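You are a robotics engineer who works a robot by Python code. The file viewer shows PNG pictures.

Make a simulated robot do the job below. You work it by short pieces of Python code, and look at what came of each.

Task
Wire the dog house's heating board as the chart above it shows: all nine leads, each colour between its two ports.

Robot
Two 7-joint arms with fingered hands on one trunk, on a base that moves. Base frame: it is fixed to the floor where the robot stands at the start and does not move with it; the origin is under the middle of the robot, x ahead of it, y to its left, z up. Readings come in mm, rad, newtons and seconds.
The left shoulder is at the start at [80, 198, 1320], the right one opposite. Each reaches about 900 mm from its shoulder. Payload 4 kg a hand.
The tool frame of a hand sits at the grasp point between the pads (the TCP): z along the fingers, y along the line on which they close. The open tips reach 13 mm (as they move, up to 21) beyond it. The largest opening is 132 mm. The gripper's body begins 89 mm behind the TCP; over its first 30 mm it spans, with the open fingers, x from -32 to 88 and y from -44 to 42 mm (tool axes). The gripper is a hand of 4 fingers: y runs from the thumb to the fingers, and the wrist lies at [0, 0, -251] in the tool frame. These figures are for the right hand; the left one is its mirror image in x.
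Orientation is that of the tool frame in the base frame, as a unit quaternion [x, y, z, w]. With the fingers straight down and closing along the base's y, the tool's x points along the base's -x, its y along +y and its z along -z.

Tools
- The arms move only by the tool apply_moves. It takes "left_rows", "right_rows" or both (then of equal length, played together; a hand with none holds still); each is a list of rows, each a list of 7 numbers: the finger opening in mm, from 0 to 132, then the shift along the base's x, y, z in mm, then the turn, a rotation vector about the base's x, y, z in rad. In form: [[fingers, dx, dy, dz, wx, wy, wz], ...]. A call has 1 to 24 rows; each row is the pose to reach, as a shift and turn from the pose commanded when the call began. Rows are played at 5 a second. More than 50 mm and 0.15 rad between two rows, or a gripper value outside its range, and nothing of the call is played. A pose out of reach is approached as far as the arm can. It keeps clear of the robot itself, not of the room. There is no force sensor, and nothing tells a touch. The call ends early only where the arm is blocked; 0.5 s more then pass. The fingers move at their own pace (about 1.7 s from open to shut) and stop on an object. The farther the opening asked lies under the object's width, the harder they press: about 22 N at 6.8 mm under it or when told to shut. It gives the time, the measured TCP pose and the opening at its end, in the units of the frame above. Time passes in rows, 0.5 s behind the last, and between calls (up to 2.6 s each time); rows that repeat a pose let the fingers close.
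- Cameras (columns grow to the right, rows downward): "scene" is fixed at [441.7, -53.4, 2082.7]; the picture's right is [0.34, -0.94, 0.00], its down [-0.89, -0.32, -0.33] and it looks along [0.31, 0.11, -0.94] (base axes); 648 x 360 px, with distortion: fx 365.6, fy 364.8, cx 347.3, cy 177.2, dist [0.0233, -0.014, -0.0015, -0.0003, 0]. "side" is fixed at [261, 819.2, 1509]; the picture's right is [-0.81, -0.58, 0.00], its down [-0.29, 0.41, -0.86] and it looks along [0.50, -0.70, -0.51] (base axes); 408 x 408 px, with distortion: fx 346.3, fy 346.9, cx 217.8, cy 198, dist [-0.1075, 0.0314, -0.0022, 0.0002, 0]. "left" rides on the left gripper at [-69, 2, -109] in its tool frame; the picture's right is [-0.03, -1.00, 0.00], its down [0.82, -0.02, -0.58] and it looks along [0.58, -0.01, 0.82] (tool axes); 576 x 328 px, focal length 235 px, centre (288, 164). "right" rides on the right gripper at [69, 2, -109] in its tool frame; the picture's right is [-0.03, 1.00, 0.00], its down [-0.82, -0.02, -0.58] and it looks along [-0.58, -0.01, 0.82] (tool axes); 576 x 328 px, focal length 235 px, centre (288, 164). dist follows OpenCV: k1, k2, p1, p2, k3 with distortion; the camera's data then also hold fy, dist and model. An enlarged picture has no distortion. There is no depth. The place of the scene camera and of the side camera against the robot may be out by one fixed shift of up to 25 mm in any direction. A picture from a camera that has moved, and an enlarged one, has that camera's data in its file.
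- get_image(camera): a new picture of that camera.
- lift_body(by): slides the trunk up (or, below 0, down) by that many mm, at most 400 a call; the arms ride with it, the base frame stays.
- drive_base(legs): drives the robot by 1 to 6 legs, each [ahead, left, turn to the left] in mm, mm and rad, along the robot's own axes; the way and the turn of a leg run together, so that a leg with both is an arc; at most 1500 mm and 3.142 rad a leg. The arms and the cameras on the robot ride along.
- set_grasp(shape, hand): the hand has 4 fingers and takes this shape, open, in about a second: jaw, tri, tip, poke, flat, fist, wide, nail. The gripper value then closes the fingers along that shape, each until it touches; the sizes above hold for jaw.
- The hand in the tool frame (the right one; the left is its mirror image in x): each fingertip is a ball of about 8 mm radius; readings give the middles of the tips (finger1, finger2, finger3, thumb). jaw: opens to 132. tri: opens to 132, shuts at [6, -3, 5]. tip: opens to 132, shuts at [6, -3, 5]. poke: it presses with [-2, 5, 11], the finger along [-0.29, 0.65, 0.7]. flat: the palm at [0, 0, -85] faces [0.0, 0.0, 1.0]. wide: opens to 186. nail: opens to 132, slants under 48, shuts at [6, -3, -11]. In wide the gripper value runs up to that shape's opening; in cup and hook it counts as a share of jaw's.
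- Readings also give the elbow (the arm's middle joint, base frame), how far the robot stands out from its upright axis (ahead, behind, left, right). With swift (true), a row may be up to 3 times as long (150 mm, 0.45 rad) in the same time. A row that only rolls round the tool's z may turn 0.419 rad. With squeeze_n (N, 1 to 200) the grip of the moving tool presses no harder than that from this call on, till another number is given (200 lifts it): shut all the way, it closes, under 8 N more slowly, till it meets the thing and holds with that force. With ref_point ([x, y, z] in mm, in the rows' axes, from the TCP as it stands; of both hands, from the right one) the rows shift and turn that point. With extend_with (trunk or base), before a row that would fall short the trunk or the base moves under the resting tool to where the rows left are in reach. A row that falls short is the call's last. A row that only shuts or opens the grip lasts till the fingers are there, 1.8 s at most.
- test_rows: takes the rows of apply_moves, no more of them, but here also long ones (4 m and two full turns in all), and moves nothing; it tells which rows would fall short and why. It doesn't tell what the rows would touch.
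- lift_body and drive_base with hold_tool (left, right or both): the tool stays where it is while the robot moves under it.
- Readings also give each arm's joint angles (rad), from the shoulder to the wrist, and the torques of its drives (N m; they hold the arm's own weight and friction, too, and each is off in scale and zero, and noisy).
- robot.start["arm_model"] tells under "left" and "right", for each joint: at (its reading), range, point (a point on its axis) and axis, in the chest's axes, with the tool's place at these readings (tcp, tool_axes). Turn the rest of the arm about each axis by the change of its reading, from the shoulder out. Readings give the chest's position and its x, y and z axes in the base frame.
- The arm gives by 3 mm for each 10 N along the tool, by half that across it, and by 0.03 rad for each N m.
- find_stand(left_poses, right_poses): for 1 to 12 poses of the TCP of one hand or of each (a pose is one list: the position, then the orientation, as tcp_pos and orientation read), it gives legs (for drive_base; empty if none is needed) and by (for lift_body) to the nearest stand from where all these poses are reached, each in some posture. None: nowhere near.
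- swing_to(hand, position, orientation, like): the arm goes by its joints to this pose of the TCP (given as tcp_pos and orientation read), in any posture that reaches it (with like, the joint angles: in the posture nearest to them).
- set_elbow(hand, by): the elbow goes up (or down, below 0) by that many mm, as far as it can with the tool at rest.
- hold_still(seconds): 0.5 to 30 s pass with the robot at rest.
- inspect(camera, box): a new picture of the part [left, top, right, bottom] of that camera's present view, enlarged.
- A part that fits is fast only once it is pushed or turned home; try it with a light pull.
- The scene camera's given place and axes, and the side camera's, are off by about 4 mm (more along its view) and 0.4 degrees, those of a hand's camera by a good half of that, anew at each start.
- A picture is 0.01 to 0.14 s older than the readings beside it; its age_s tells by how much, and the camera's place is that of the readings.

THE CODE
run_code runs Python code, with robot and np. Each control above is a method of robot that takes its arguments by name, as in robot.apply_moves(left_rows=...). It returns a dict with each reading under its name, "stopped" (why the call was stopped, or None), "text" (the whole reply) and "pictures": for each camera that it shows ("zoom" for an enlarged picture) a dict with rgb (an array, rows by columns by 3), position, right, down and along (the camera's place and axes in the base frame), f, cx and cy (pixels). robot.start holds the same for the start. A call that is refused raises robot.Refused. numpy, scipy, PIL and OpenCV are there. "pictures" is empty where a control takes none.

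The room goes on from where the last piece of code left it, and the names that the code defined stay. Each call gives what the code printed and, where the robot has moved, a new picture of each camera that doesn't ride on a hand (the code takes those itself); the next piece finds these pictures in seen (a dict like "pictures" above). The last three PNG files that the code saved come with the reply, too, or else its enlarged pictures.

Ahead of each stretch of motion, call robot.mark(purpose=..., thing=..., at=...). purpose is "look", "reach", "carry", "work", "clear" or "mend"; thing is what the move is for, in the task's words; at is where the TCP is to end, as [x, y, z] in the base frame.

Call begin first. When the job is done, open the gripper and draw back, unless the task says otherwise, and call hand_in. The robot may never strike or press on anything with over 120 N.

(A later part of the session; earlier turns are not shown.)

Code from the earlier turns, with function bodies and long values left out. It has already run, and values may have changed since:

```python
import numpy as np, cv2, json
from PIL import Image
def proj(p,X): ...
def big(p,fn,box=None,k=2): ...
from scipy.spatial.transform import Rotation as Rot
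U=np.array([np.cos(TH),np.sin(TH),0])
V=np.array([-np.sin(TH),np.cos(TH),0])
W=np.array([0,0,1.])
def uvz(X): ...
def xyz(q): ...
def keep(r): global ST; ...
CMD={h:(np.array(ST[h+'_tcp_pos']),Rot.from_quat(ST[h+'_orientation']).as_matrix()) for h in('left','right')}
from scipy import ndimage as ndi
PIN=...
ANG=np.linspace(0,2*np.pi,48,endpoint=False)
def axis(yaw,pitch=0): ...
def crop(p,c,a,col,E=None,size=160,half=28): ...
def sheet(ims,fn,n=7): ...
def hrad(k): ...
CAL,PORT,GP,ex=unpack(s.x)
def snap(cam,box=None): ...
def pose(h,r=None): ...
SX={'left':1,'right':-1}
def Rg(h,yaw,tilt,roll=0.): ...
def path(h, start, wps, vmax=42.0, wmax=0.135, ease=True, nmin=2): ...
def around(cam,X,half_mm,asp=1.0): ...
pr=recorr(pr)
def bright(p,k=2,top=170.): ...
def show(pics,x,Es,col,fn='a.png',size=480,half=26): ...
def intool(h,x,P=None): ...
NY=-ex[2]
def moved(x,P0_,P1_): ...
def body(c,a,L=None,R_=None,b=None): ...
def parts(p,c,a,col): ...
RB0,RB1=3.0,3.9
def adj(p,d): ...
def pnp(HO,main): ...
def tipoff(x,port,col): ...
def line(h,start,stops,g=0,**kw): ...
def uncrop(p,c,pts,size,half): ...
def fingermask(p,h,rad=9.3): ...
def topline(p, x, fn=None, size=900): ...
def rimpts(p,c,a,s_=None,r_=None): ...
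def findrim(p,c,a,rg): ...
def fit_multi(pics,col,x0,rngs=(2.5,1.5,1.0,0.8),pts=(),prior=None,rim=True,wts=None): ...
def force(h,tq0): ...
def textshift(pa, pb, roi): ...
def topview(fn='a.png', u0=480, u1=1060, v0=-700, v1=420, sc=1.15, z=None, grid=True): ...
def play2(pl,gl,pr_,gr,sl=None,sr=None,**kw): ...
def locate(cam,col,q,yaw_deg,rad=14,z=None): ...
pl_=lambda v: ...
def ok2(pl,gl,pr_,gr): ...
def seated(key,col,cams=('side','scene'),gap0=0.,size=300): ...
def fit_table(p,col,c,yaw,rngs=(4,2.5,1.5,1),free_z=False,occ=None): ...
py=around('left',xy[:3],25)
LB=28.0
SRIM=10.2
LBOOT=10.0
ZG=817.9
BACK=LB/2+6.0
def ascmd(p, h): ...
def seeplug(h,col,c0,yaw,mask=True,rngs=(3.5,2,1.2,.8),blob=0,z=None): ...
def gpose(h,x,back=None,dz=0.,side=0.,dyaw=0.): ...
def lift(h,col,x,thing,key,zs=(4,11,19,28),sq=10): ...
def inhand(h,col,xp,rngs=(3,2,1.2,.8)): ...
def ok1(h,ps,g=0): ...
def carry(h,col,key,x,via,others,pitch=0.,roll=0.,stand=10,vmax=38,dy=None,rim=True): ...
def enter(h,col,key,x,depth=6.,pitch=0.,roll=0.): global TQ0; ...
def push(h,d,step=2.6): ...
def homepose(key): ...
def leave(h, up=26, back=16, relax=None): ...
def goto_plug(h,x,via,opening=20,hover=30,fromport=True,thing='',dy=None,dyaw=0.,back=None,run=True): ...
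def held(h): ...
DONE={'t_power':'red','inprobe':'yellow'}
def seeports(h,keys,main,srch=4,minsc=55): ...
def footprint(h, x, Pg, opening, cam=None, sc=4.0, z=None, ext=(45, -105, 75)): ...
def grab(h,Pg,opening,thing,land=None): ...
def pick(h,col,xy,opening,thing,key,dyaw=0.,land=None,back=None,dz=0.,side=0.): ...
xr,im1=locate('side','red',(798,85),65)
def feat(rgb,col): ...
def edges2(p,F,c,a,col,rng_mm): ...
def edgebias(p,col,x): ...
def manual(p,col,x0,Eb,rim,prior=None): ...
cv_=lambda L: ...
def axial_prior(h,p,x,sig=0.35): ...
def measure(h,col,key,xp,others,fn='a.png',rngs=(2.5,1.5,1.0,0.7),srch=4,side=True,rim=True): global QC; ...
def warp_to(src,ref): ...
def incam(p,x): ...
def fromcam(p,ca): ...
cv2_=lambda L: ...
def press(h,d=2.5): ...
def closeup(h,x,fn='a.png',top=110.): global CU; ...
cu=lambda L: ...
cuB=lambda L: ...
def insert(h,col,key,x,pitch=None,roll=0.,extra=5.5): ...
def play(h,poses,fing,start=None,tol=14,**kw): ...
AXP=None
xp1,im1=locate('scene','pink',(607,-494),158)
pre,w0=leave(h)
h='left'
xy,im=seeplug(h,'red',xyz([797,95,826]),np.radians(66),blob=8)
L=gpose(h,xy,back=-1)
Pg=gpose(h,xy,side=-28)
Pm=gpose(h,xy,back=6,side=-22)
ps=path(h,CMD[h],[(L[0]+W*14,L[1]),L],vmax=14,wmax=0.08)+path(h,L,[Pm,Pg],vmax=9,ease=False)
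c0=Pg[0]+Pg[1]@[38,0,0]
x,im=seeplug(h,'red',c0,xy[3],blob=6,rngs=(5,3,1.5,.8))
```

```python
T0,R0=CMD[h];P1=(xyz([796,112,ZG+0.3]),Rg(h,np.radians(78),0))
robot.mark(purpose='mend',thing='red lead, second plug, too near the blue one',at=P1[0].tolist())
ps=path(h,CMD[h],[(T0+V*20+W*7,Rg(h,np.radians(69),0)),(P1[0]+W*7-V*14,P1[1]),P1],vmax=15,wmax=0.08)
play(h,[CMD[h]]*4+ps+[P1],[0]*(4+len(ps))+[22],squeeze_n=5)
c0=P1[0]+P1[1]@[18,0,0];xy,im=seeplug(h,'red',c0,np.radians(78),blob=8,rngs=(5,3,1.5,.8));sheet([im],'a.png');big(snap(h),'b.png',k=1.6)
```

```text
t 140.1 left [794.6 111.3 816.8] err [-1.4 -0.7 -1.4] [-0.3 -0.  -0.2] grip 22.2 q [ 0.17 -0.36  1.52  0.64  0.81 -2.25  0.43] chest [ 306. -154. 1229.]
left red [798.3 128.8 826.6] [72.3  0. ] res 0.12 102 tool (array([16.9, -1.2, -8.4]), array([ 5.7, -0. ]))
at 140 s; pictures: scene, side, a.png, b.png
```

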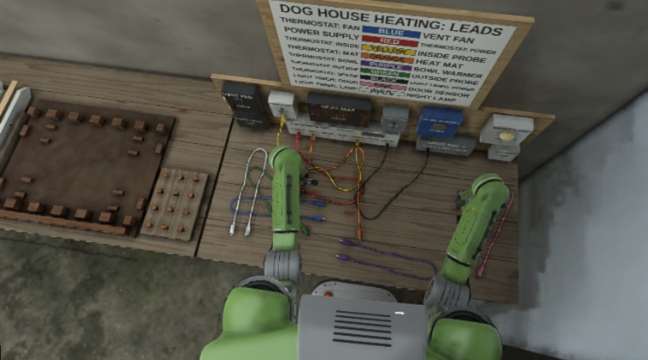

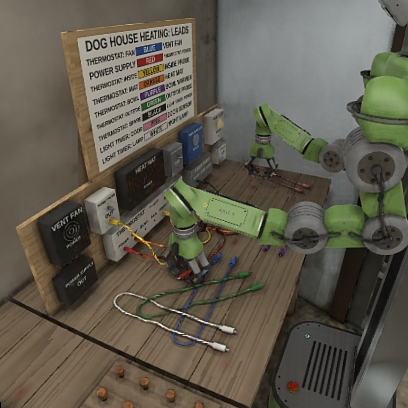

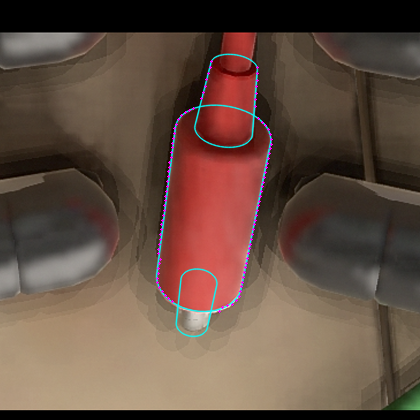

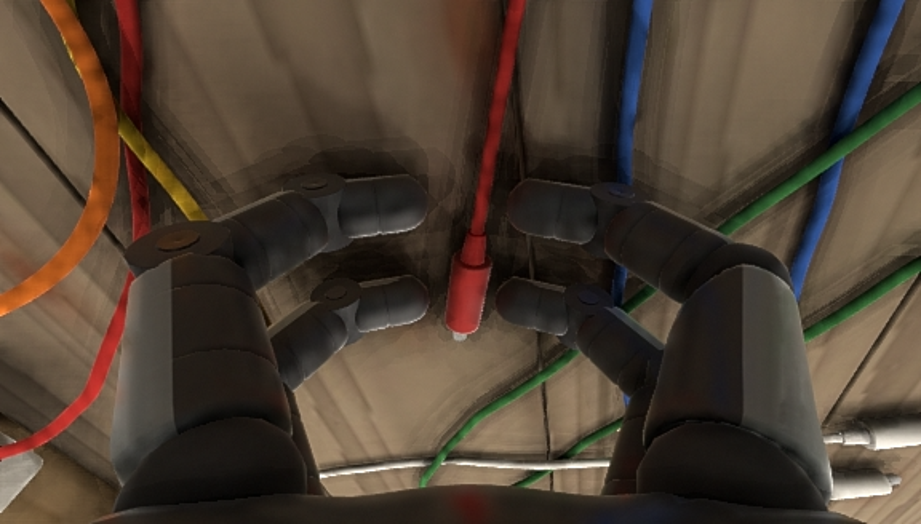

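```python
def grab(h,Pg,opening,thing,land=None):
    robot.mark(purpose='reach',thing=thing,at=Pg[0].tolist())
    L=land or Pg;dz=CMD[h][0][2]-L[0][2]
    ps=path(h,CMD[h],[(L[0]+W*min(12,0.5*dz),L[1]),L],vmax=13,wmax=0.08) if dz>6 else path(h,CMD[h],[L],vmax=9,wmax=0.08)
    if land:ps+=path(h,L,[Pg],vmax=8,wmax=0.08,ease=False)
    play(h,ps+[Pg]*4,[opening]*len(ps)+[0]*4,start=CMD[h],squeeze_n=5)
    print(ST[h+'_fingertips'])
x=pick(h,'red',xy,22,'red lead, second plug','psu')
if x is not None:
    xm=carry(h,'red','psu',x,[(795,190,865,62),(850,298,868,18)],['psu']);big(snap(h),'b.png',k=1.6)
```

```text
t 143.1 left [785.7  92.3 817.2] err [-1.1 -0.3 -0.7] [-0.2 -0.1 -0.2] grip 0.3 q [ 0.13 -0.42  1.54  0.7   0.84 -2.29  0.4 ] chest [ 306. -154. 1224.]
[[-17.8, 5.6, -9.6], [17.6, 9.9, -11.3], [17.9, -8.5, -11.4], [-17.5, -7.8, -9.7]]
left red [799.1 128.9 826.6] [71.9  0. ] res 0.04 58 tool (array([38.4,  0.7, -8.7]), array([ 0.4, -0. ]))
t 144.3 left [785.5  93.8 845.4] err [-1.3  1.2 -0.5] [-0.2 -0.1 -0.2] grip 0.2 q [ 0.13 -0.41  1.59  0.71  0.92 -2.4   0.48] chest [ 305. -152. 1224.]
[[-17.8, 5.6, -9.6], [17.5, 8.5, -11.5], [17.5, -9.1, -11.6], [-17.5, -7.8, -9.7]]
in hand (array([39. ,  0.4, -6.9]), array([0.3, 1.9])) [72.  -1.9] 57
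t 148.4 left [916.2 309.3 856.3] err [-1.1  0.  -0.8] [ 0.1  0.5 -0.1] grip 0.2 q [ 0.47  0.73  0.51  0.57  0.81 -2.23 -1.24] chest [ 307. -154. 1218.]
[[-17.8, 5.6, -9.6], [17.5, 8.5, -11.5], [17.5, -9.1, -11.6], [-17.5, -7.8, -9.7]]
  psu 91 [ 1.  -0.1]; cam [ 0.  -0.7  0. ] [-0.04 -0.   -0.06] 0.0
plug [954.5 308.  863.4] [-0.2 -0.4] tool (array([37.4,  1.3, -5. ]), array([0.3, 2.3])) tip [-11.5   -0.77  -2.1 ]
both [955.6 308.  862.5] [-0.3  0.4] tool (array([38.5,  1.3, -4.1]), array([0.3, 1.6])) tip [-10.4   -0.76  -2.7 ] 17
at 148 s; pictures: scene, side, a.png, b.png
```

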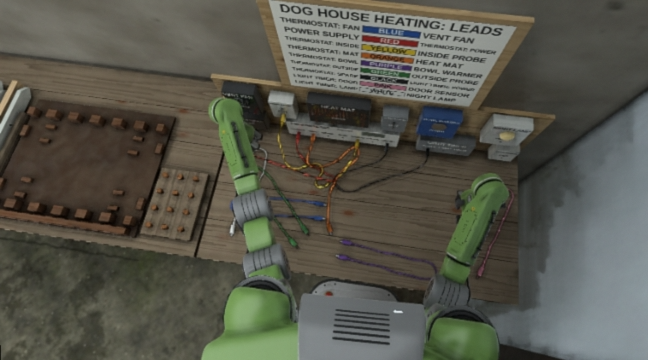

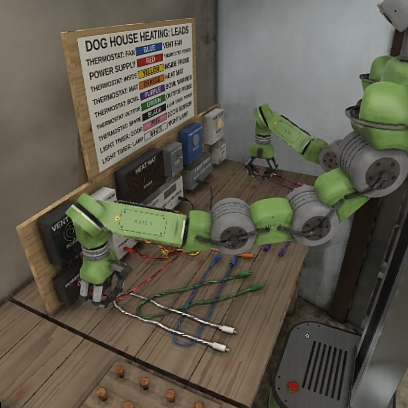

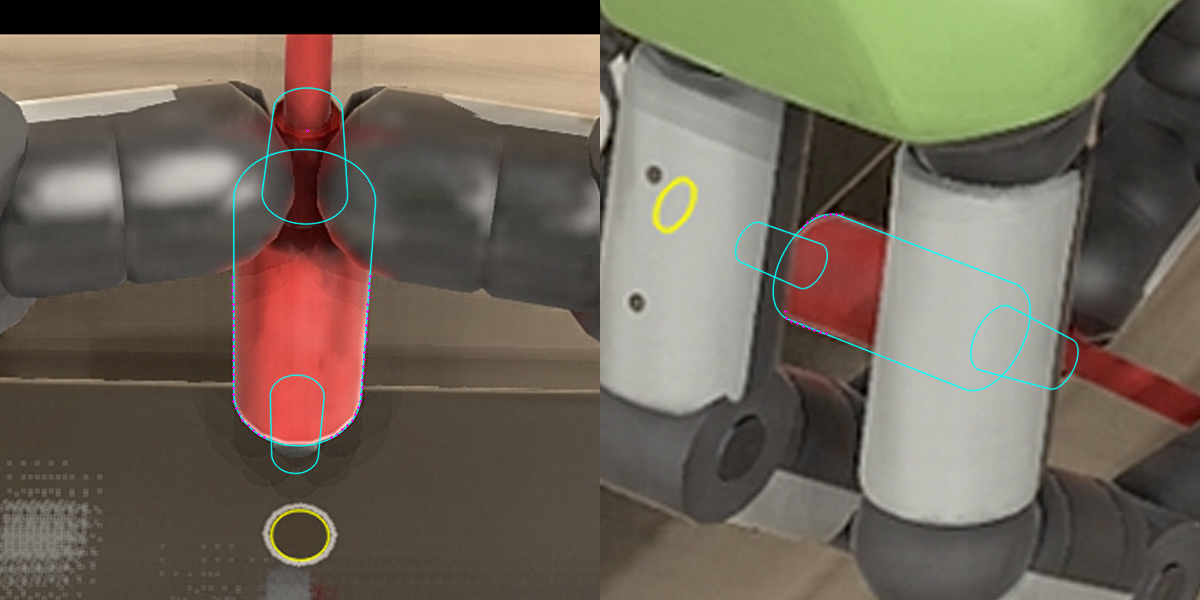

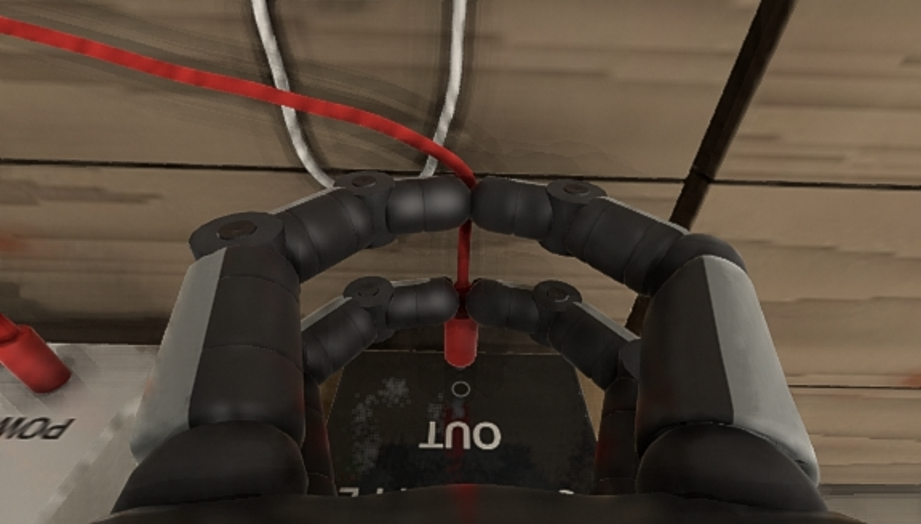

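```python
def insert(h,col,key,x,pitch=None,roll=0.,extra=5.0):
    lp=PIN[col][0]
    if pitch is None: pitch=np.radians(np.clip(0.5-intool(h,x,CMD[h])[1][1],0,3.5))
    d1=6. if lp>12 else 3.
    xp=enter(h,col,key,x,d1,pitch=pitch,roll=roll);F=force(h,TQ0)
    if F[0]>4.5:
        print('resistance at entry');measure(h,col,key,xp,[]);return False
    # aim() turns about the plug's front face, so the tail is 34 mm * pitch low; bring it up on the way in
    T0,R0=CMD[h];d=lp-d1+extra;n=int(np.ceil(d/2.6));dz=34*np.sin(pitch)
    play(h,[(T0+axis(NY)*d*(i+1)/n+W*(dz*min(1,(i+1)/1.5)+1.0*(i+1)/n),R0) for i in range(n)],0);print('force',force(h,TQ0))
    q=around(h,PORT[key]-U*16,30);q2=around('side',PORT[key]-U*16,25);x0=homepose(key);x0[:3]+=U*0.5
    sheet([crop(dict(p_,rgb=bright(p_,1,160.)),x0[:3],axis(NY),col,None,500,34) for p_ in(q,q2)],'a.png');return True
def aim(h,x,port,stand,roll=0.,P=None,pitch=0.,off=(0,0),lp=9.3):
    T,R=P or CMD[h]
    Q=Rot.from_rotvec(axis(NY)*roll).as_matrix()@Rot.from_rotvec(W*(NY-x[3])).as_matrix()@Rot.from_rotvec(np.cross(axis(x[3]),W)*(pitch-x[4])).as_matrix()
    tip=port-axis(NY)*(stand-lp)                       # the pin's tip stays on the port's axis
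    cn=tip-axis(NY,pitch)*(lp+LB/2)+V*off[0]+W*off[1]
    return cn+Q@(T-x[:3]),Q@R
insert(h,'red','psu',xm)
topview('b.png')
```

```text
t 149.6 left [930.5 310.1 860. ] err [-0.2  0.1 -0.2] [ 0.1  0.2 -0.1] grip 0.2 q [ 0.46  0.82  0.44  0.53  0.78 -2.18 -1.26] chest [ 307. -154. 1218.]
[[-17.8, 5.6, -9.6], [17.5, 8.5, -11.5], [17.5, -9.1, -11.6], [-17.5, -7.8, -9.7]] force [ 1.7  0.9 -0.3]
t 151.1 left [937.8 309.9 858.4] err [-4.1 -0.  -2.8] [-0.   0.3 -0.1] grip 0.2 q [ 0.46  0.89  0.36  0.49  0.74 -2.13 -1.29] chest [ 306. -153. 1219.]
force [ 8.6 -0.1  1.8]
at 151 s; pictures: scene, side, a.png, b.png
```

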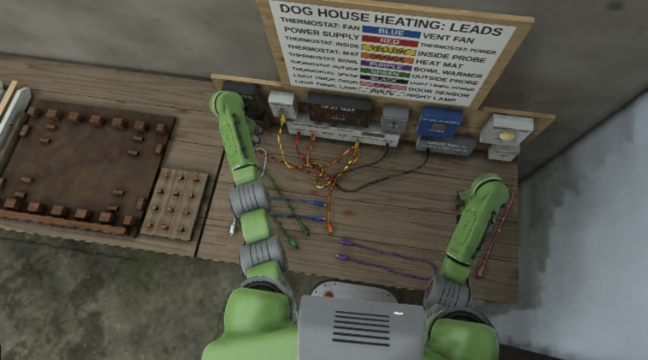

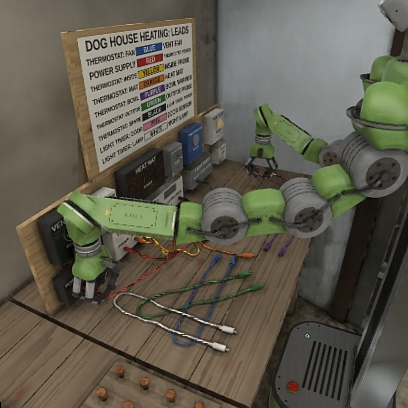

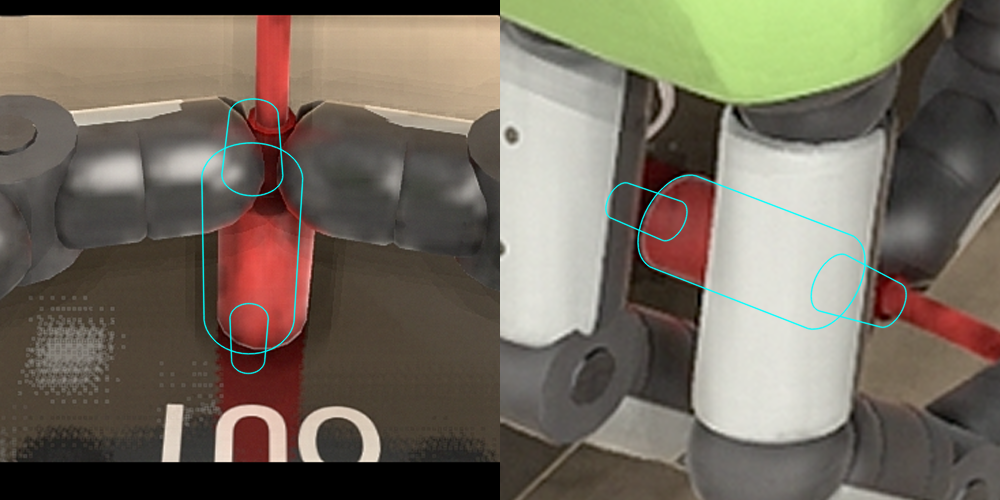

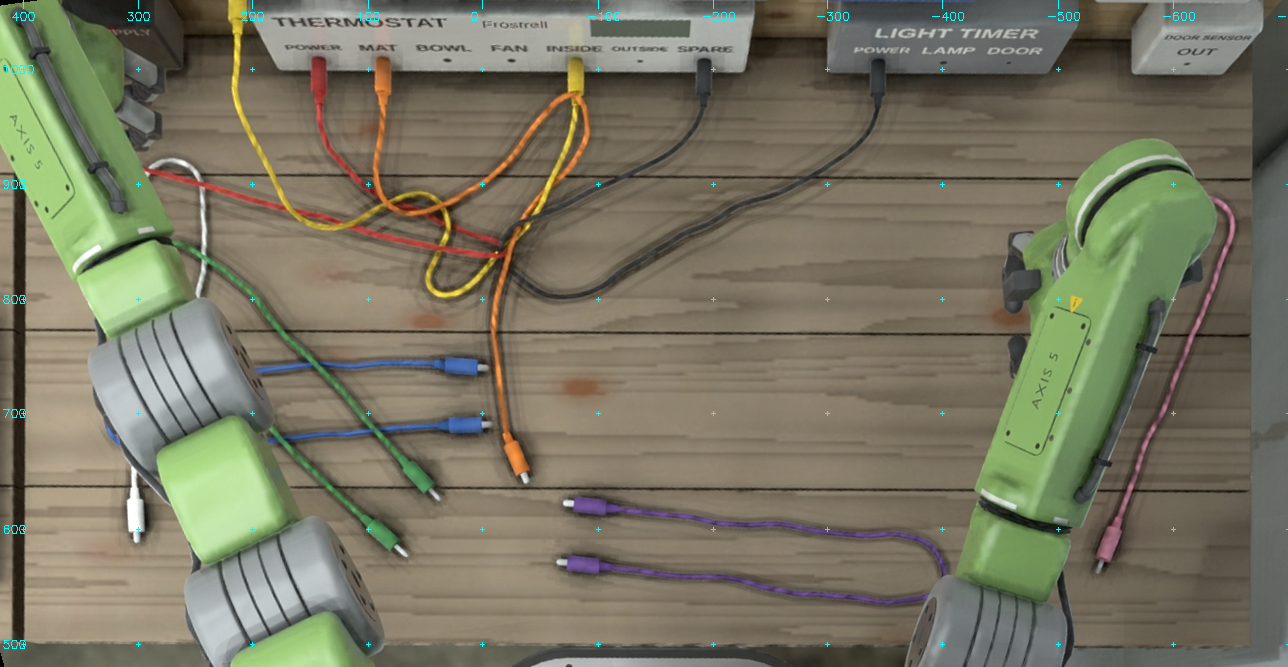

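```python
DONE['psu']='red'
xg,im=locate('scene','green',(645,56),-137)
pre,w0=leave(h);robot.mark(purpose='clear',thing='red plug in POWER SUPPLY',at=w0[0].tolist())
play(h,pre+path(h,pre[-1],[(w0[0]-W*8,w0[1])],vmax=14,ease=False),18)
def body_up(by):
    r=keep(robot.lift_body(by=by))
    for h_ in CMD:CMD[h_]=(CMD[h_][0]+W*by,CMD[h_][1])
    print(uvz(r['chest position']).round(),[uvz(pose(h_)[0]-CMD[h_][0]).round(1) for h_ in CMD])
robot.mark(purpose='reach',thing='green lead, first plug',at=gpose(h,xg)[0].tolist())
body_up(85)
ok=goto_plug(h,xg,[(800,250,925,-50)],opening=20,fromport=False,thing='green lead, first plug')
if ok:
    xy,im=seeplug(h,'green',xg[:3],xg[3]);sheet([cv2.resize(im,(600,600)),footprint(h,xy,gpose(h,xy),20)],'a.png');sheet(seated('psu','red',size=420),'b.png')
```

```text
scene green [644.5  55.5 826.4] -136.9 rms 0.12 103
t 152.4 left [922.6 310.  877.5] err [ 0.8  0.  -1.7] [-0.1  0.3 -0.1] grip 18.7 q [ 0.47  0.77  0.53  0.52  0.83 -2.27 -1.21] chest [ 307. -153. 1218.]
[ 307. -154. 1302.] [array([-0.1, -0.3, -0.6]), array([-0.3, -0.5,  1.7])]
t 158.4 left [672.1  79.4 849. ] err [-0.1 -2.   1.1] [ 0.1 -0.4 -0.1] grip 19.4 q [ 0.13 -0.51  0.75  1.74  1.06 -2.6  -3.03] chest [ 306. -155. 1313.]
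left green [644.9  57.  826.5] [-1.373e+02 -1.000e-01] res 0.04 102 tool (array([36.7,  0.8, 21.4]), array([0.4, 0.1]))
psu red [('side', np.float64(-0.1), [5.4, -1.3], 93), ('scene', np.float64(-2.2), [1.4, 2.9], 102)]
at 158 s; pictures: scene, side, a.png, b.png
```

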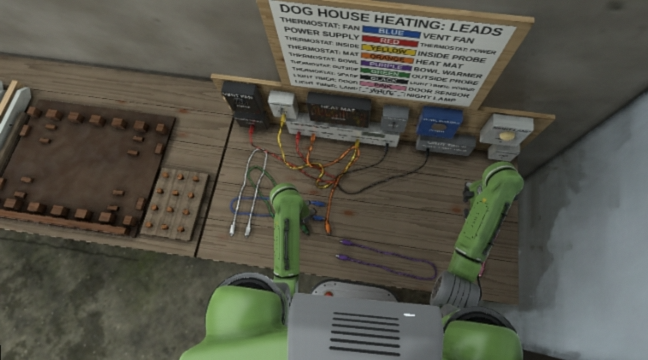

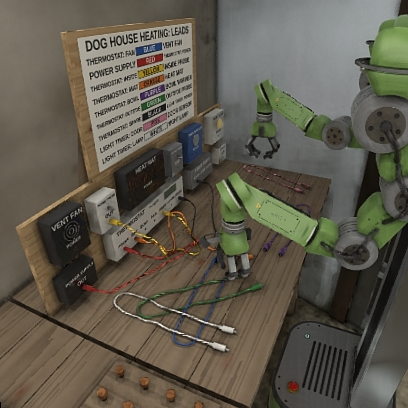

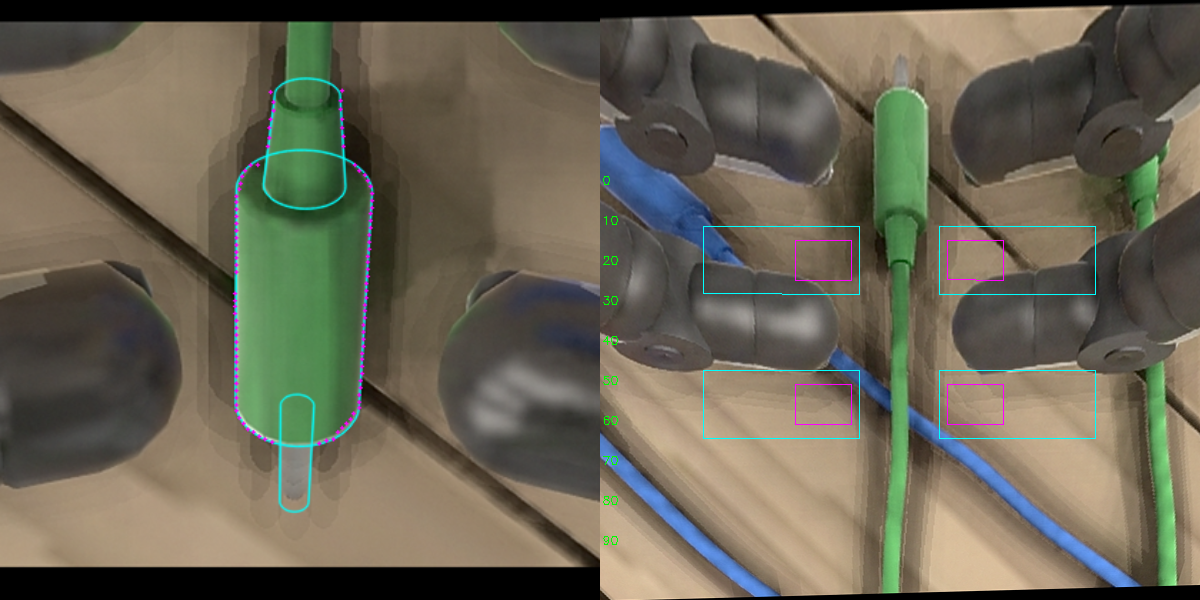

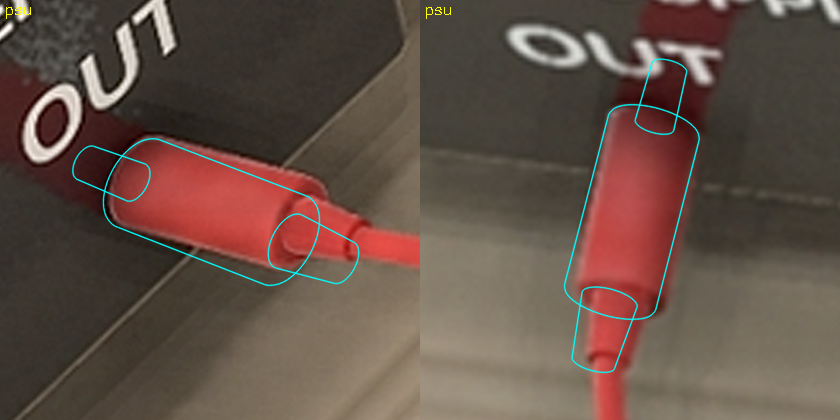

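```python
x=pick(h,'green',xy,18,'green lead, first plug','t_outside',dyaw=3,dz=3.6)
big(snap(h),'c.png',k=1.6)
```

```text
t 161.5 left [672.   83.2 821.9] err [-0.2 -0.2  0.4] [ 0.3 -0.3 -0.3] grip 0.3 q [ 0.13 -0.36  0.46  1.87  1.02 -2.55 -3.03] chest [ 306. -155. 1313.]
[[-18.2, 6.0, -9.7], [18.0, 8.2, -10.3], [17.8, -8.5, -10.3], [-18.7, -7.2, -10.0]]
left green [644.7  56.5 826.6] [-135.5   -0. ] res 0.05 56 tool (array([38.5,  0.8, -5.1]), array([1.2, 0. ]))
t 162.9 left [670.6  82.7 849.8] err [-1.6 -0.8  0.3] [ 0.3 -0.2 -0.2] grip 0.3 q [ 0.14 -0.42  0.6   1.84  1.15 -2.71 -2.9 ] chest [ 306. -154. 1313.]
[[-18.2, 6.0, -9.7], [18.0, 8.2, -10.3], [17.8, -8.5, -10.3], [-18.7, -7.2, -10.0]]
in hand (array([40.2,  0.9, -3.8]), array([0.6, 2.9])) [-135.    -2.9] 59
at 163 s; pictures: scene, side, b.png, a.png, c.png
```

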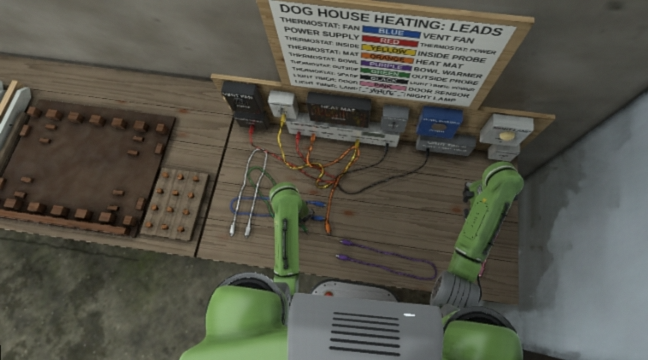

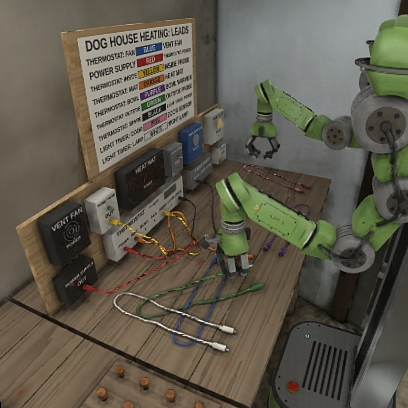

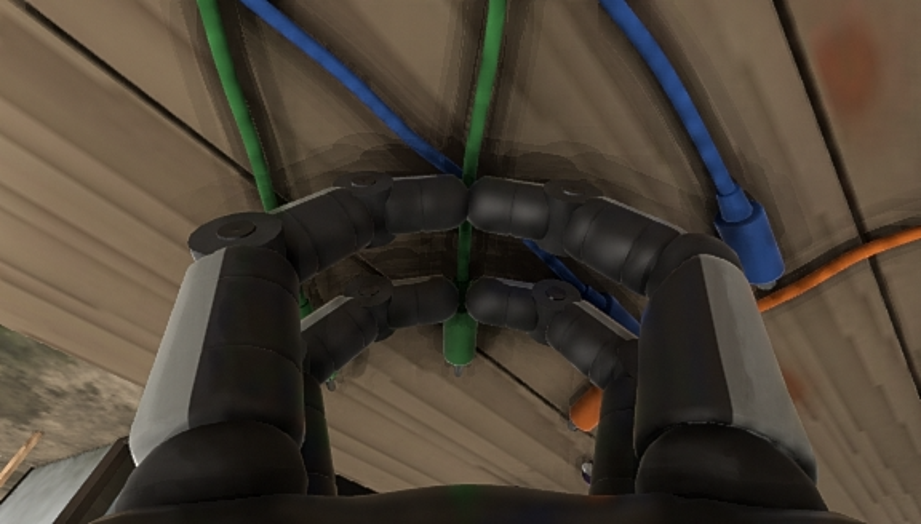

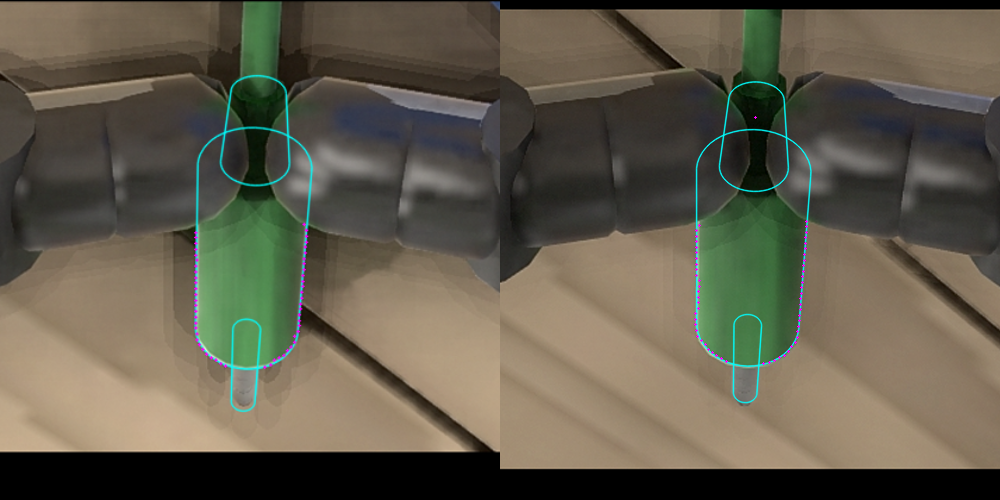

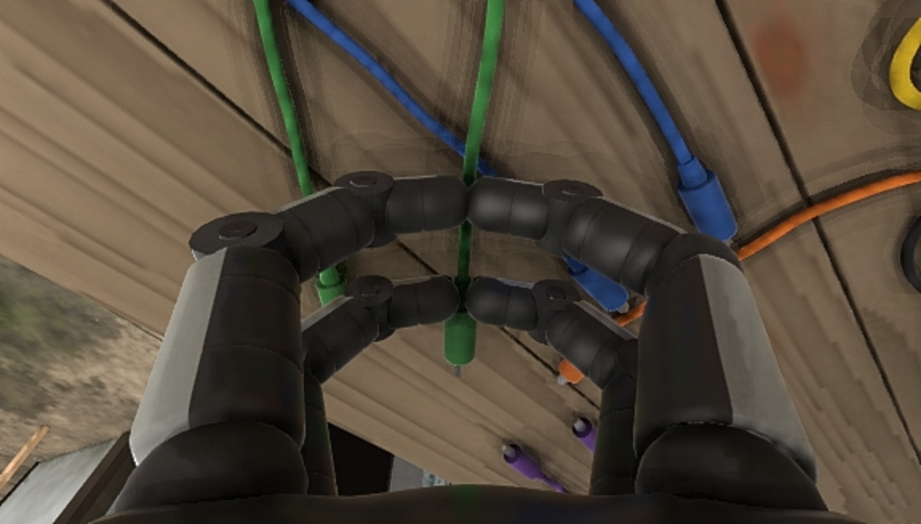

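```python
RC=2.1
def rimpts(p,c,a,s_=None,r_=None):
    o=p['position']-c;up=o-a*(o@a);up/=np.linalg.norm(up);sd=np.cross(a,up)
    return np.array([c-a*(LB/2+(SRIM if s_ is None else s_))+(r_ or RC)*(np.cos(t)*up+np.sin(t)*sd) for t in(-.6,-.3,0,.3,.6)])
def findrim(p,c,a,rg):
    g=cv2.GaussianBlur(p['rgb'].astype(np.float32).sum(2),(0,0),0.6);rg=rg+0.5;ss=np.arange(SRIM+rg,SRIM-rg,-0.05)
    Q=np.array([proj(p,rimpts(p,c,a,s_)) for s_ in ss])
    v=ndi.map_coordinates(g,[Q[...,1],Q[...,0]],order=1,mode='nearest').mean(1)
    d=-ndi.gaussian_filter1d(np.log(v+30),3,order=1,mode='nearest')
    pk_=[j for j in range(1,len(d)-1) if d[j]>=d[j-1] and d[j]>=d[j+1] and d[j]>0.6*d.max()];j=pk_[0] if pk_ else int(np.argmax(d))
    return Q[j,2],d[j]
for pic,col,c0_,y0 in ((pr,'red',GP['red1'],np.radians(65)),(py,'yellow',xyz([869.2,-360.6,826.5]),np.radians(-86.5))):
    xx,e,E=fit_table(pic,col,c0_,y0,rngs=(2,1.2,1));q_=findrim(pic,xx[:3],axis(xx[3]),2)[0]
    ss=np.arange(8,13,.05);print(col,ss[np.argmin([np.linalg.norm(proj(pic,rimpts(pic,xx[:3],axis(xx[3]),s_))[2]-q_) for s_ in ss])])
x,im=inhand(h,'green',x);sheet([im],'c.png')
xm=carry(h,'green','t_outside',x,[(735,20,880,-85),(835,-110,888,-25)],['t_outside']);big(snap(h),'b.png',k=1.6)
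```

```text
red 10.350000000000033
yellow 11.100000000000044
in hand (array([39.2,  0.8, -3.3]), array([ 1. , -4.9])) [-135.3    4.9] 57
t 168.7 left [ 909.2 -136.3  865.7] err [-0.5 -0.6  0.4] [ 0.1  0.2 -0.5] grip 0.3 q [-0.31  0.64  0.52  0.41  0.7  -2.03 -0.57] chest [ 307. -155. 1323.]
[[-18.2, 6.0, -9.7], [18.0, 8.2, -10.3], [17.8, -8.5, -10.3], [-18.7, -7.2, -10.0]]
  t_outside 120 [0.  0.4]; cam [-0.1 -0.  -0.2] [-0.    0.02 -0.  ] 0.0
plug [ 947.6 -136.9  866.4] [-0.6  0.2] tool (array([37.6,  1.7, -4.3]), array([ 1.3, -5. ])) tip [-11.53  -1.01   1.21]
both [ 947.3 -137.   866.9] [-0.5 -0.9] tool (array([37.3,  1.8, -4.7]), array([ 1.2, -4. ])) tip [-11.8   -0.99   1.15] 8
at 169 s; pictures: scene, side, c.png, a.png, b.png
```

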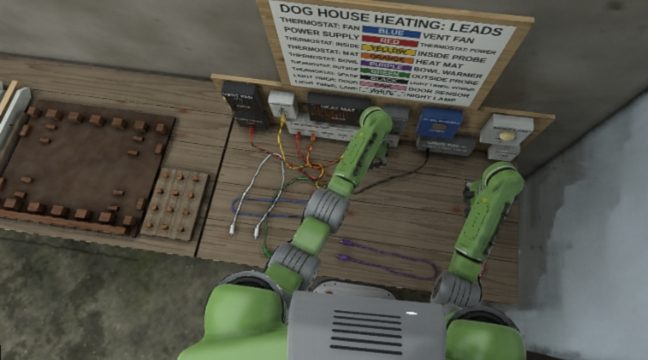

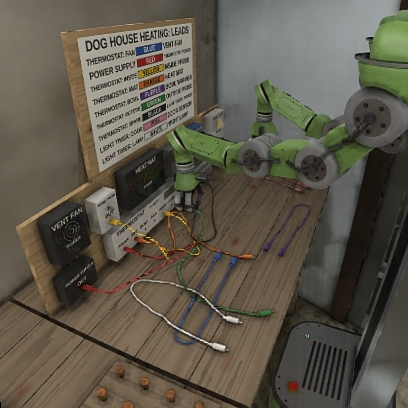

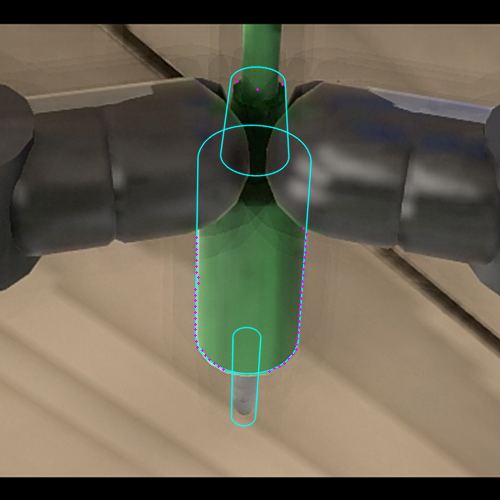

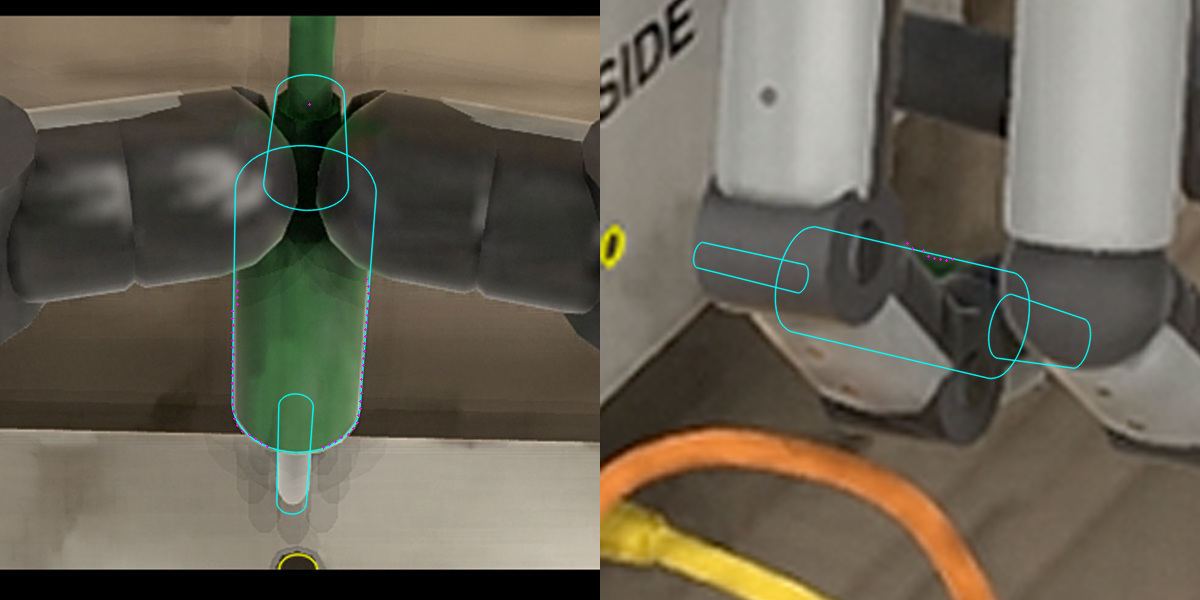

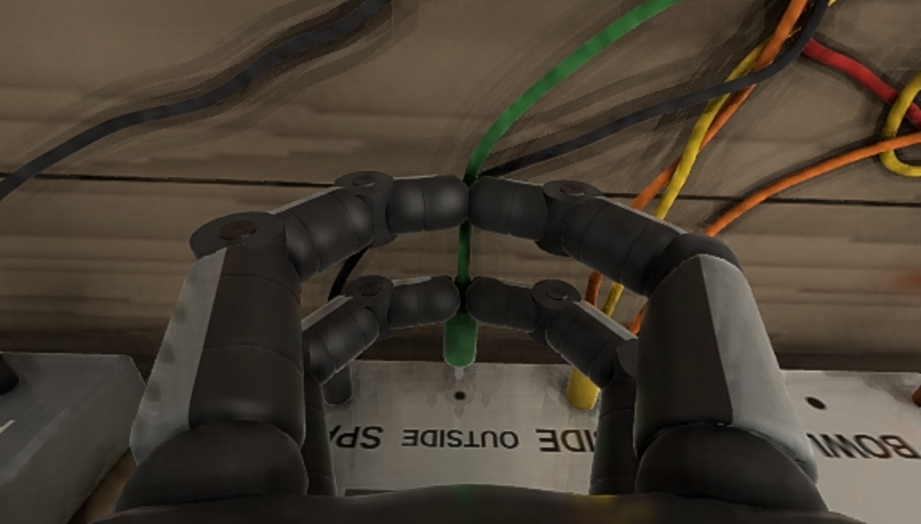

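```python
import inspect as _i
print(NY,PIN,LB,BACK,SX)
SRIM=10.9
xm2,qc,dcam=measure(h,'green','t_outside',xm,['t_outside'])
```

```text
-0.004950398987493365 {'red': (9.3, 2.75), 'blue': (9.3, 2.75), 'white': (9.3, 2.75), 'black': (9.3, 2.75), 'orange': (9.3, 2.75), 'purple': (9.3, 2.75), 'green': (14, 1.75), 'yellow': (14, 1.75), 'pink': (14, 1.75)} 28.0 20.0 {'left': 1, 'right': -1}
  t_outside 121 [0.  0.3]; cam [-0.1 -0.  -0.1] [-0.    0.02 -0.  ] 0.0
plug [ 947.7 -137.   866.4] [-0.3  0.2] tool (array([37.7,  1.8, -4.3]), array([ 1.1, -5. ])) tip [-11.4   -0.91   1.2 ]
both [ 947.3 -137.   866.8] [-0.3 -0.1] tool (array([37.3,  1.8, -4.7]), array([ 1. , -4.7])) tip [-11.8   -0.92   1.48] 8
at 169 s; pictures: a.png
```

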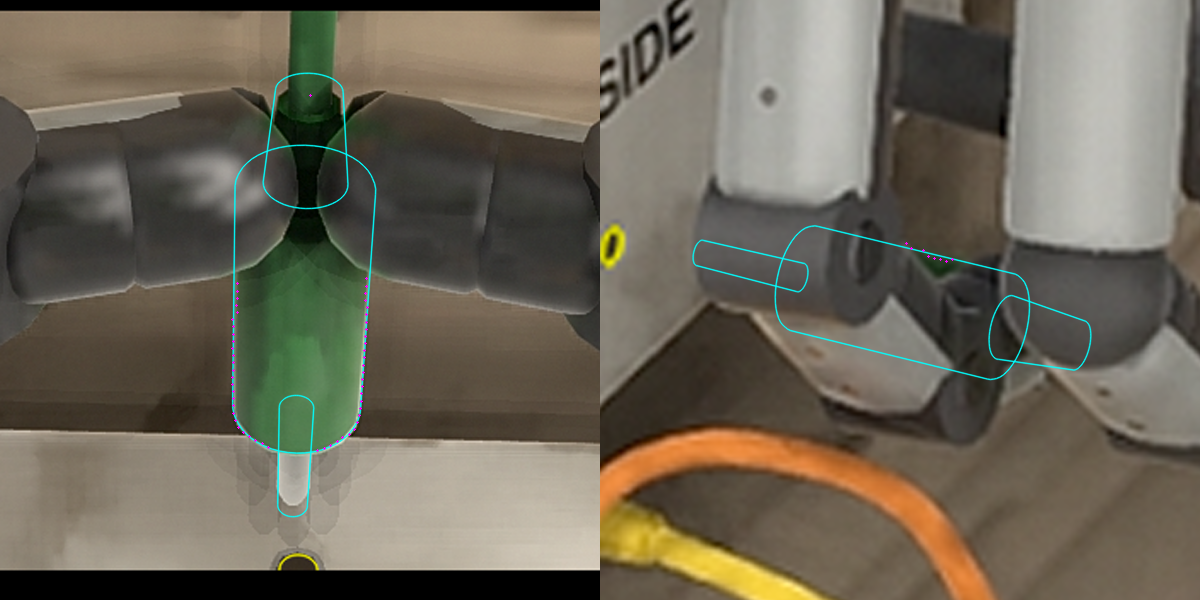

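```python
a_=axis(xm2[3],xm2[4])
p1=around(h,xm2[:3]+a_*24,12);p2=around(h,xm2[:3]-a_*23,10)
ims=[]
for p_ in (p1,p2):
    im=bright(p_,1,200.).copy()
    for s_ in ([14,18,22,24,26,28] if p_ is p1 else [-14,-20,-22,-24,-25,-26]):
        q=proj(p_,xm2[:3]+a_*s_)[0];cv2.drawMarker(im,(int(q[0]),int(q[1])),(255,0,255),cv2.MARKER_CROSS,5);cv2.putText(im,str(s_),(int(q[0])+40,int(q[1])+4),0,0.35,(0,255,255),1)
    ims.append(cv2.resize(im,None,fx=1.6,fy=1.6,interpolation=cv2.INTER_CUBIC))
Image.fromarray(np.vstack(ims)).save('a.png')
```

```text
at 169 s; pictures: a.png
```

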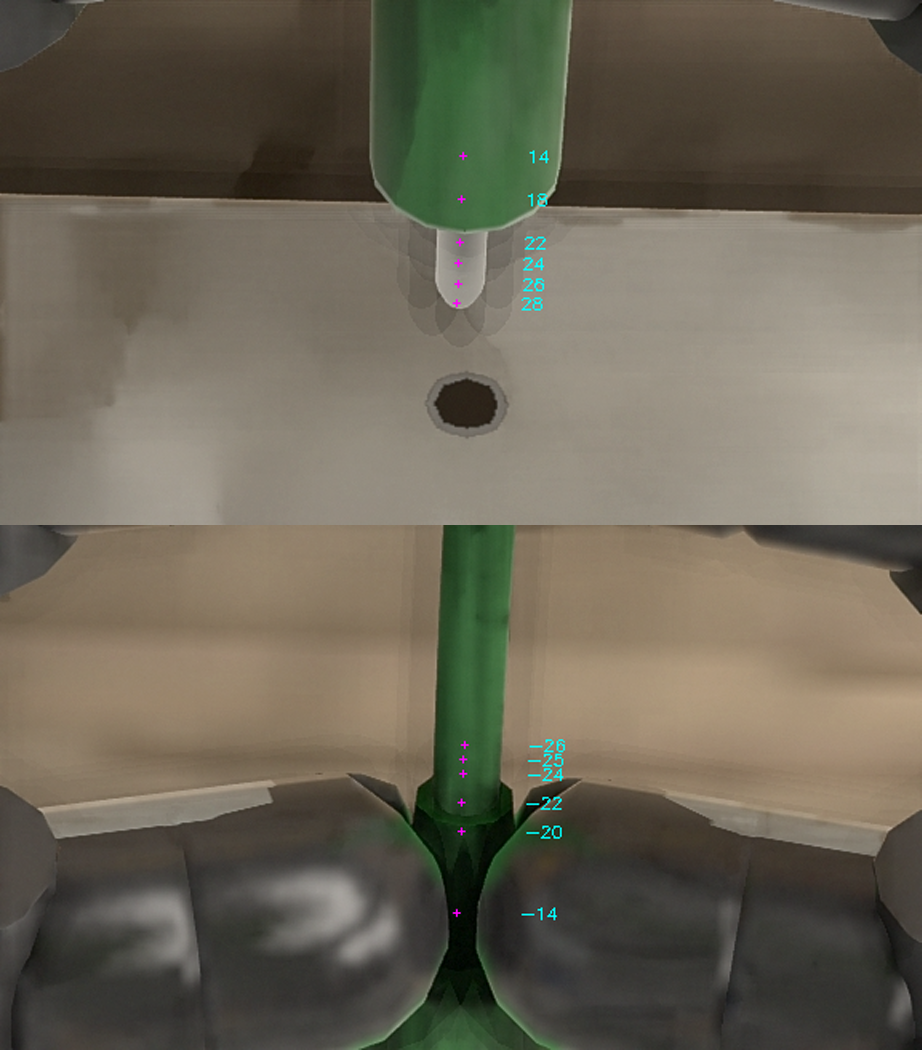

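```python
SRIM=10.8
def rimprofile(p,c,a,rg=5):
    g=cv2.GaussianBlur(p['rgb'].astype(np.float32).sum(2),(0,0),0.6);ss=np.arange(SRIM+rg,SRIM-rg,-0.05)
    Q=np.array([proj(p,rimpts(p,c,a,s_)) for s_ in ss])
    v=ndi.map_coordinates(g,[Q[...,1],Q[...,0]],order=1,mode='nearest').mean(1)
    d=-ndi.gaussian_filter1d(np.log(v+30),3,order=1,mode='nearest');return ss,v,d,Q
ss,v,d,Q=rimprofile(qc,xm2[:3],a_)
for i in range(0,len(ss),5):print(round(ss[i],2),round(v[i]),round(d[i]*1000,1),Q[i,2].round(1))
print(LBOOT,RB0,RB1)
```

```text
15.8 108 -0.9 [294.   20.6]
15.55 110 -0.8 [293.9  22.1]
15.3 110 0.1 [293.9  23.6]
15.05 110 0.3 [293.8  25.1]
14.8 109 0.9 [293.8  26.5]
14.55 108 0.8 [293.7  28. ]
14.3 108 0.3 [293.7  29.4]
14.05 108 0.6 [293.6  30.9]
13.8 107 2.3 [293.5  32.3]
13.55 105 2.2 [293.5  33.8]
13.3 104 1.5 [293.4  35.2]
13.05 103 0.5 [293.4  36.7]
12.8 103 0.7 [293.3  38.1]
12.55 102 1.7 [293.2  39.6]
12.3 101 1.3 [293.2  41. ]
12.05 100 3.2 [293.1  42.4]
11.8 97 6.1 [293.1  43.9]
11.55 93 8.0 [293.   45.3]
11.3 87 8.7 [293.   46.7]
11.05 82 10.8 [292.9  48.2]
10.8 75 12.3 [292.8  49.6]
10.55 69 9.1 [292.8  51. ]
10.3 66 8.6 [292.7  52.4]
10.05 61 12.2 [292.7  53.8]
9.8 55 15.5 [292.6  55.2]
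9.55 48 15.0 [292.6  56.6]
9.3 43 16.4 [292.5  58. ]
9.05 36 4.4 [292.4  59.4]
8.8 41 -18.0 [292.4  60.8]
8.55 48 -7.6 [292.3  62.2]
8.3 48 15.4 [292.3  63.6]
8.05 35 54.5 [292.2  65. ]
7.8 17 29.0 [292.2  66.4]
7.55 17 0.7 [292.1  67.8]
7.3 17 3.9 [292.   69.2]
7.05 15 8.0 [292.   70.5]
6.8 14 3.2 [291.9  71.9]
6.55 13 -0.4 [291.9  73.3]
6.3 14 -0.8 [291.8  74.7]
6.05 14 1.5 [291.8  76. ]
10.0 3.0 3.9
at 169 s; pictures: none, as the robot has not moved
```

```python
RC=3.0;SRIM=10.0
def findrim(p,c,a,rg):
    ss,v,d,Q=rimprofile(p,c,a,rg+0.5)
    pk_=[j for j in range(1,len(d)-1) if d[j]>=d[j-1] and d[j]>=d[j+1] and d[j]>0.7*d.max()];j=pk_[-1] if pk_ else int(np.argmax(d))
    return Q[j,2],d[j]
xm2,qc,dcam=measure(h,'green','t_outside',xm,['t_outside'])
```

```text
t_outside 128 [0.  0.3]; cam [-0.1 -0.  -0.1] [-0.    0.02 -0.  ] 0.0
plug [ 947.6 -137.   866.9] [-0.2 -2.7] tool (array([37.6,  1.8, -4.7]), array([ 0.9, -2.1])) tip [-11.48  -0.87   0.25]
both [ 946.6 -137.   866.8] [-0.2  3.2] tool (array([36.6,  1.8, -4.6]), array([ 0.9, -8. ])) tip [-12.5   -0.88   3.1 ] 8
at 169 s; pictures: a.png
```

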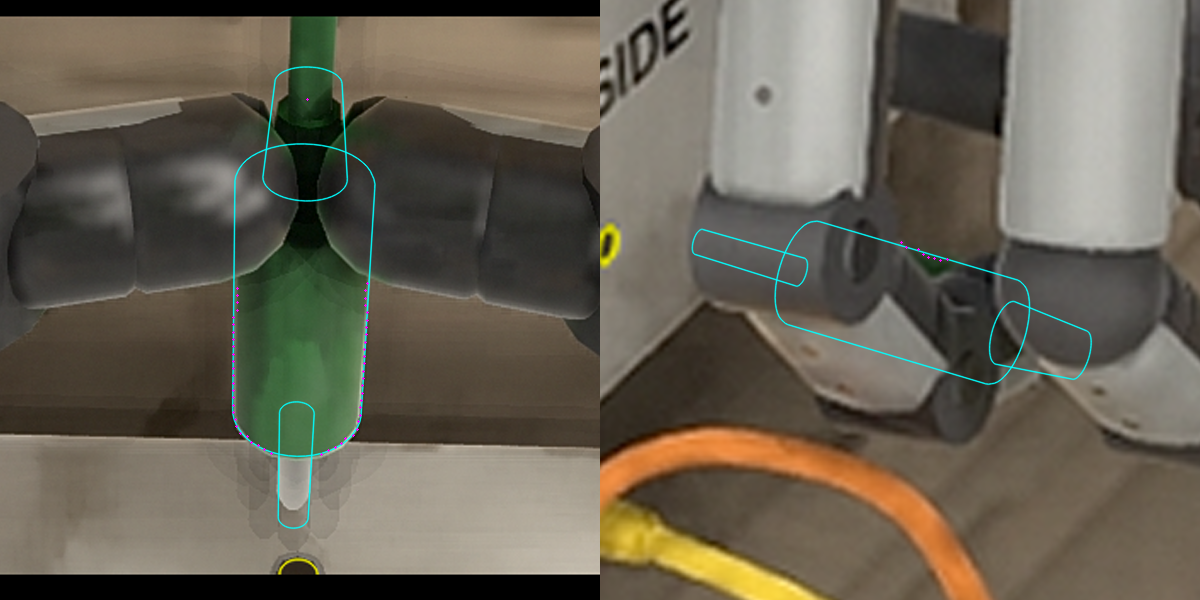

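```python
def measure(h,col,key,xp,others,fn='a.png',rngs=(2.5,1.5,1.0,0.7),srch=4,side=True,rim=True):
    dcam,HO=seeports(h,others,key,srch=srch)
    q=around(h,xp[:3]-U*1,27);m=fingermask(q,h);qc=adj(q,dcam);qc['mask']=m
    prior=AXP(qc) if AXP else None
    x,Es=fit_multi([qc],col,xp,rngs=rngs,prior=prior,rim=rim)
    if rim is True:rim=Es[0][-1]
    print('plug',uvz(x[:3]).round(1),np.degrees(x[3:]).round(1),'tool',intool(h,x,CMD[h]),'tip',tipoff(x,PORT[key],col))
    q2=around('side',x[:3],25);q2['mask']=fingermask(q2,h,8.3);Es=Es+[None]
    if side and col not in('black','white'):
        x2,Es2=fit_multi([qc,q2],col,x,rngs=(1.5,1,.7),prior=prior,rim=rim)
        if len(Es2[1])>7:
            x,Es=x2,Es2;print('both',uvz(x[:3]).round(1),np.degrees(x[3:]).round(1),'tool',intool(h,x,CMD[h]),'tip',tipoff(x,PORT[key],col),len(Es2[1]))
    ims=[]
    for p_,E in zip((qc,q2),Es):
        pb=dict(p_,rgb=bright(p_,1,200. if col!='black' else 130.))
        H=proj(p_,PORT[key]+hrad(key)*(np.outer(np.cos(ANG),V)+np.outer(np.sin(ANG),W)));cv2.polylines(pb['rgb'],[np.int32(H*16)],True,(255,255,0),1,cv2.LINE_AA,4)
        ims.append(crop(pb,x[:3],axis(x[3],x[4]),col,E,600,36 if p_ is q2 else 29))
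    sheet(ims,fn);global QC;QC=qc
    return x,qc,dcam
xm2,qc,dcam=measure(h,'green','t_outside',xm,['t_outside'],fn='b.png')
if abs(intool(h,xm2,CMD[h])[1][1]+2)<1.5:
    print(insert(h,'green','t_outside',xm2))
```

```text
t_outside 125 [0.  0.3]; cam [-0.1 -0.  -0.1] [-0.    0.02 -0.  ] 0.0
plug [ 947.6 -137.   867. ] [-0.1 -2.9] tool (array([37.6,  1.8, -4.9]), array([ 0.8, -1.9])) tip [-11.55  -0.84   0.28]
both [ 947.9 -137.   866.7] [-0.4 -2.6] tool (array([37.9,  1.8, -4.6]), array([ 1.1, -2.2])) tip [-11.23  -0.93   0.11] 8
t 170.4 left [ 926.  -135.6  859. ] err [-1.3 -0.7 -0.3] [ 0.1  0.3 -0.3] grip 0.3 q [-0.32  0.6   0.52  0.48  0.62 -1.93 -0.61] chest [ 306. -155. 1323.]
[[-18.2, 6.0, -9.7], [18.0, 8.2, -10.3], [17.8, -8.5, -10.3], [-18.7, -7.2, -10.0]] force [ 2.7  0.  -0.2]
t 171.8 left [ 936.6 -135.3  860.9] err [-3.6 -0.4 -1. ] [ 0.2  0.4 -0.4] grip 0.3 q [-0.31  0.69  0.43  0.43  0.6  -1.89 -0.64] chest [ 305. -155. 1321.]
force [9.  0.3 1.3]
True
at 172 s; pictures: scene, side, b.png, a.png
```

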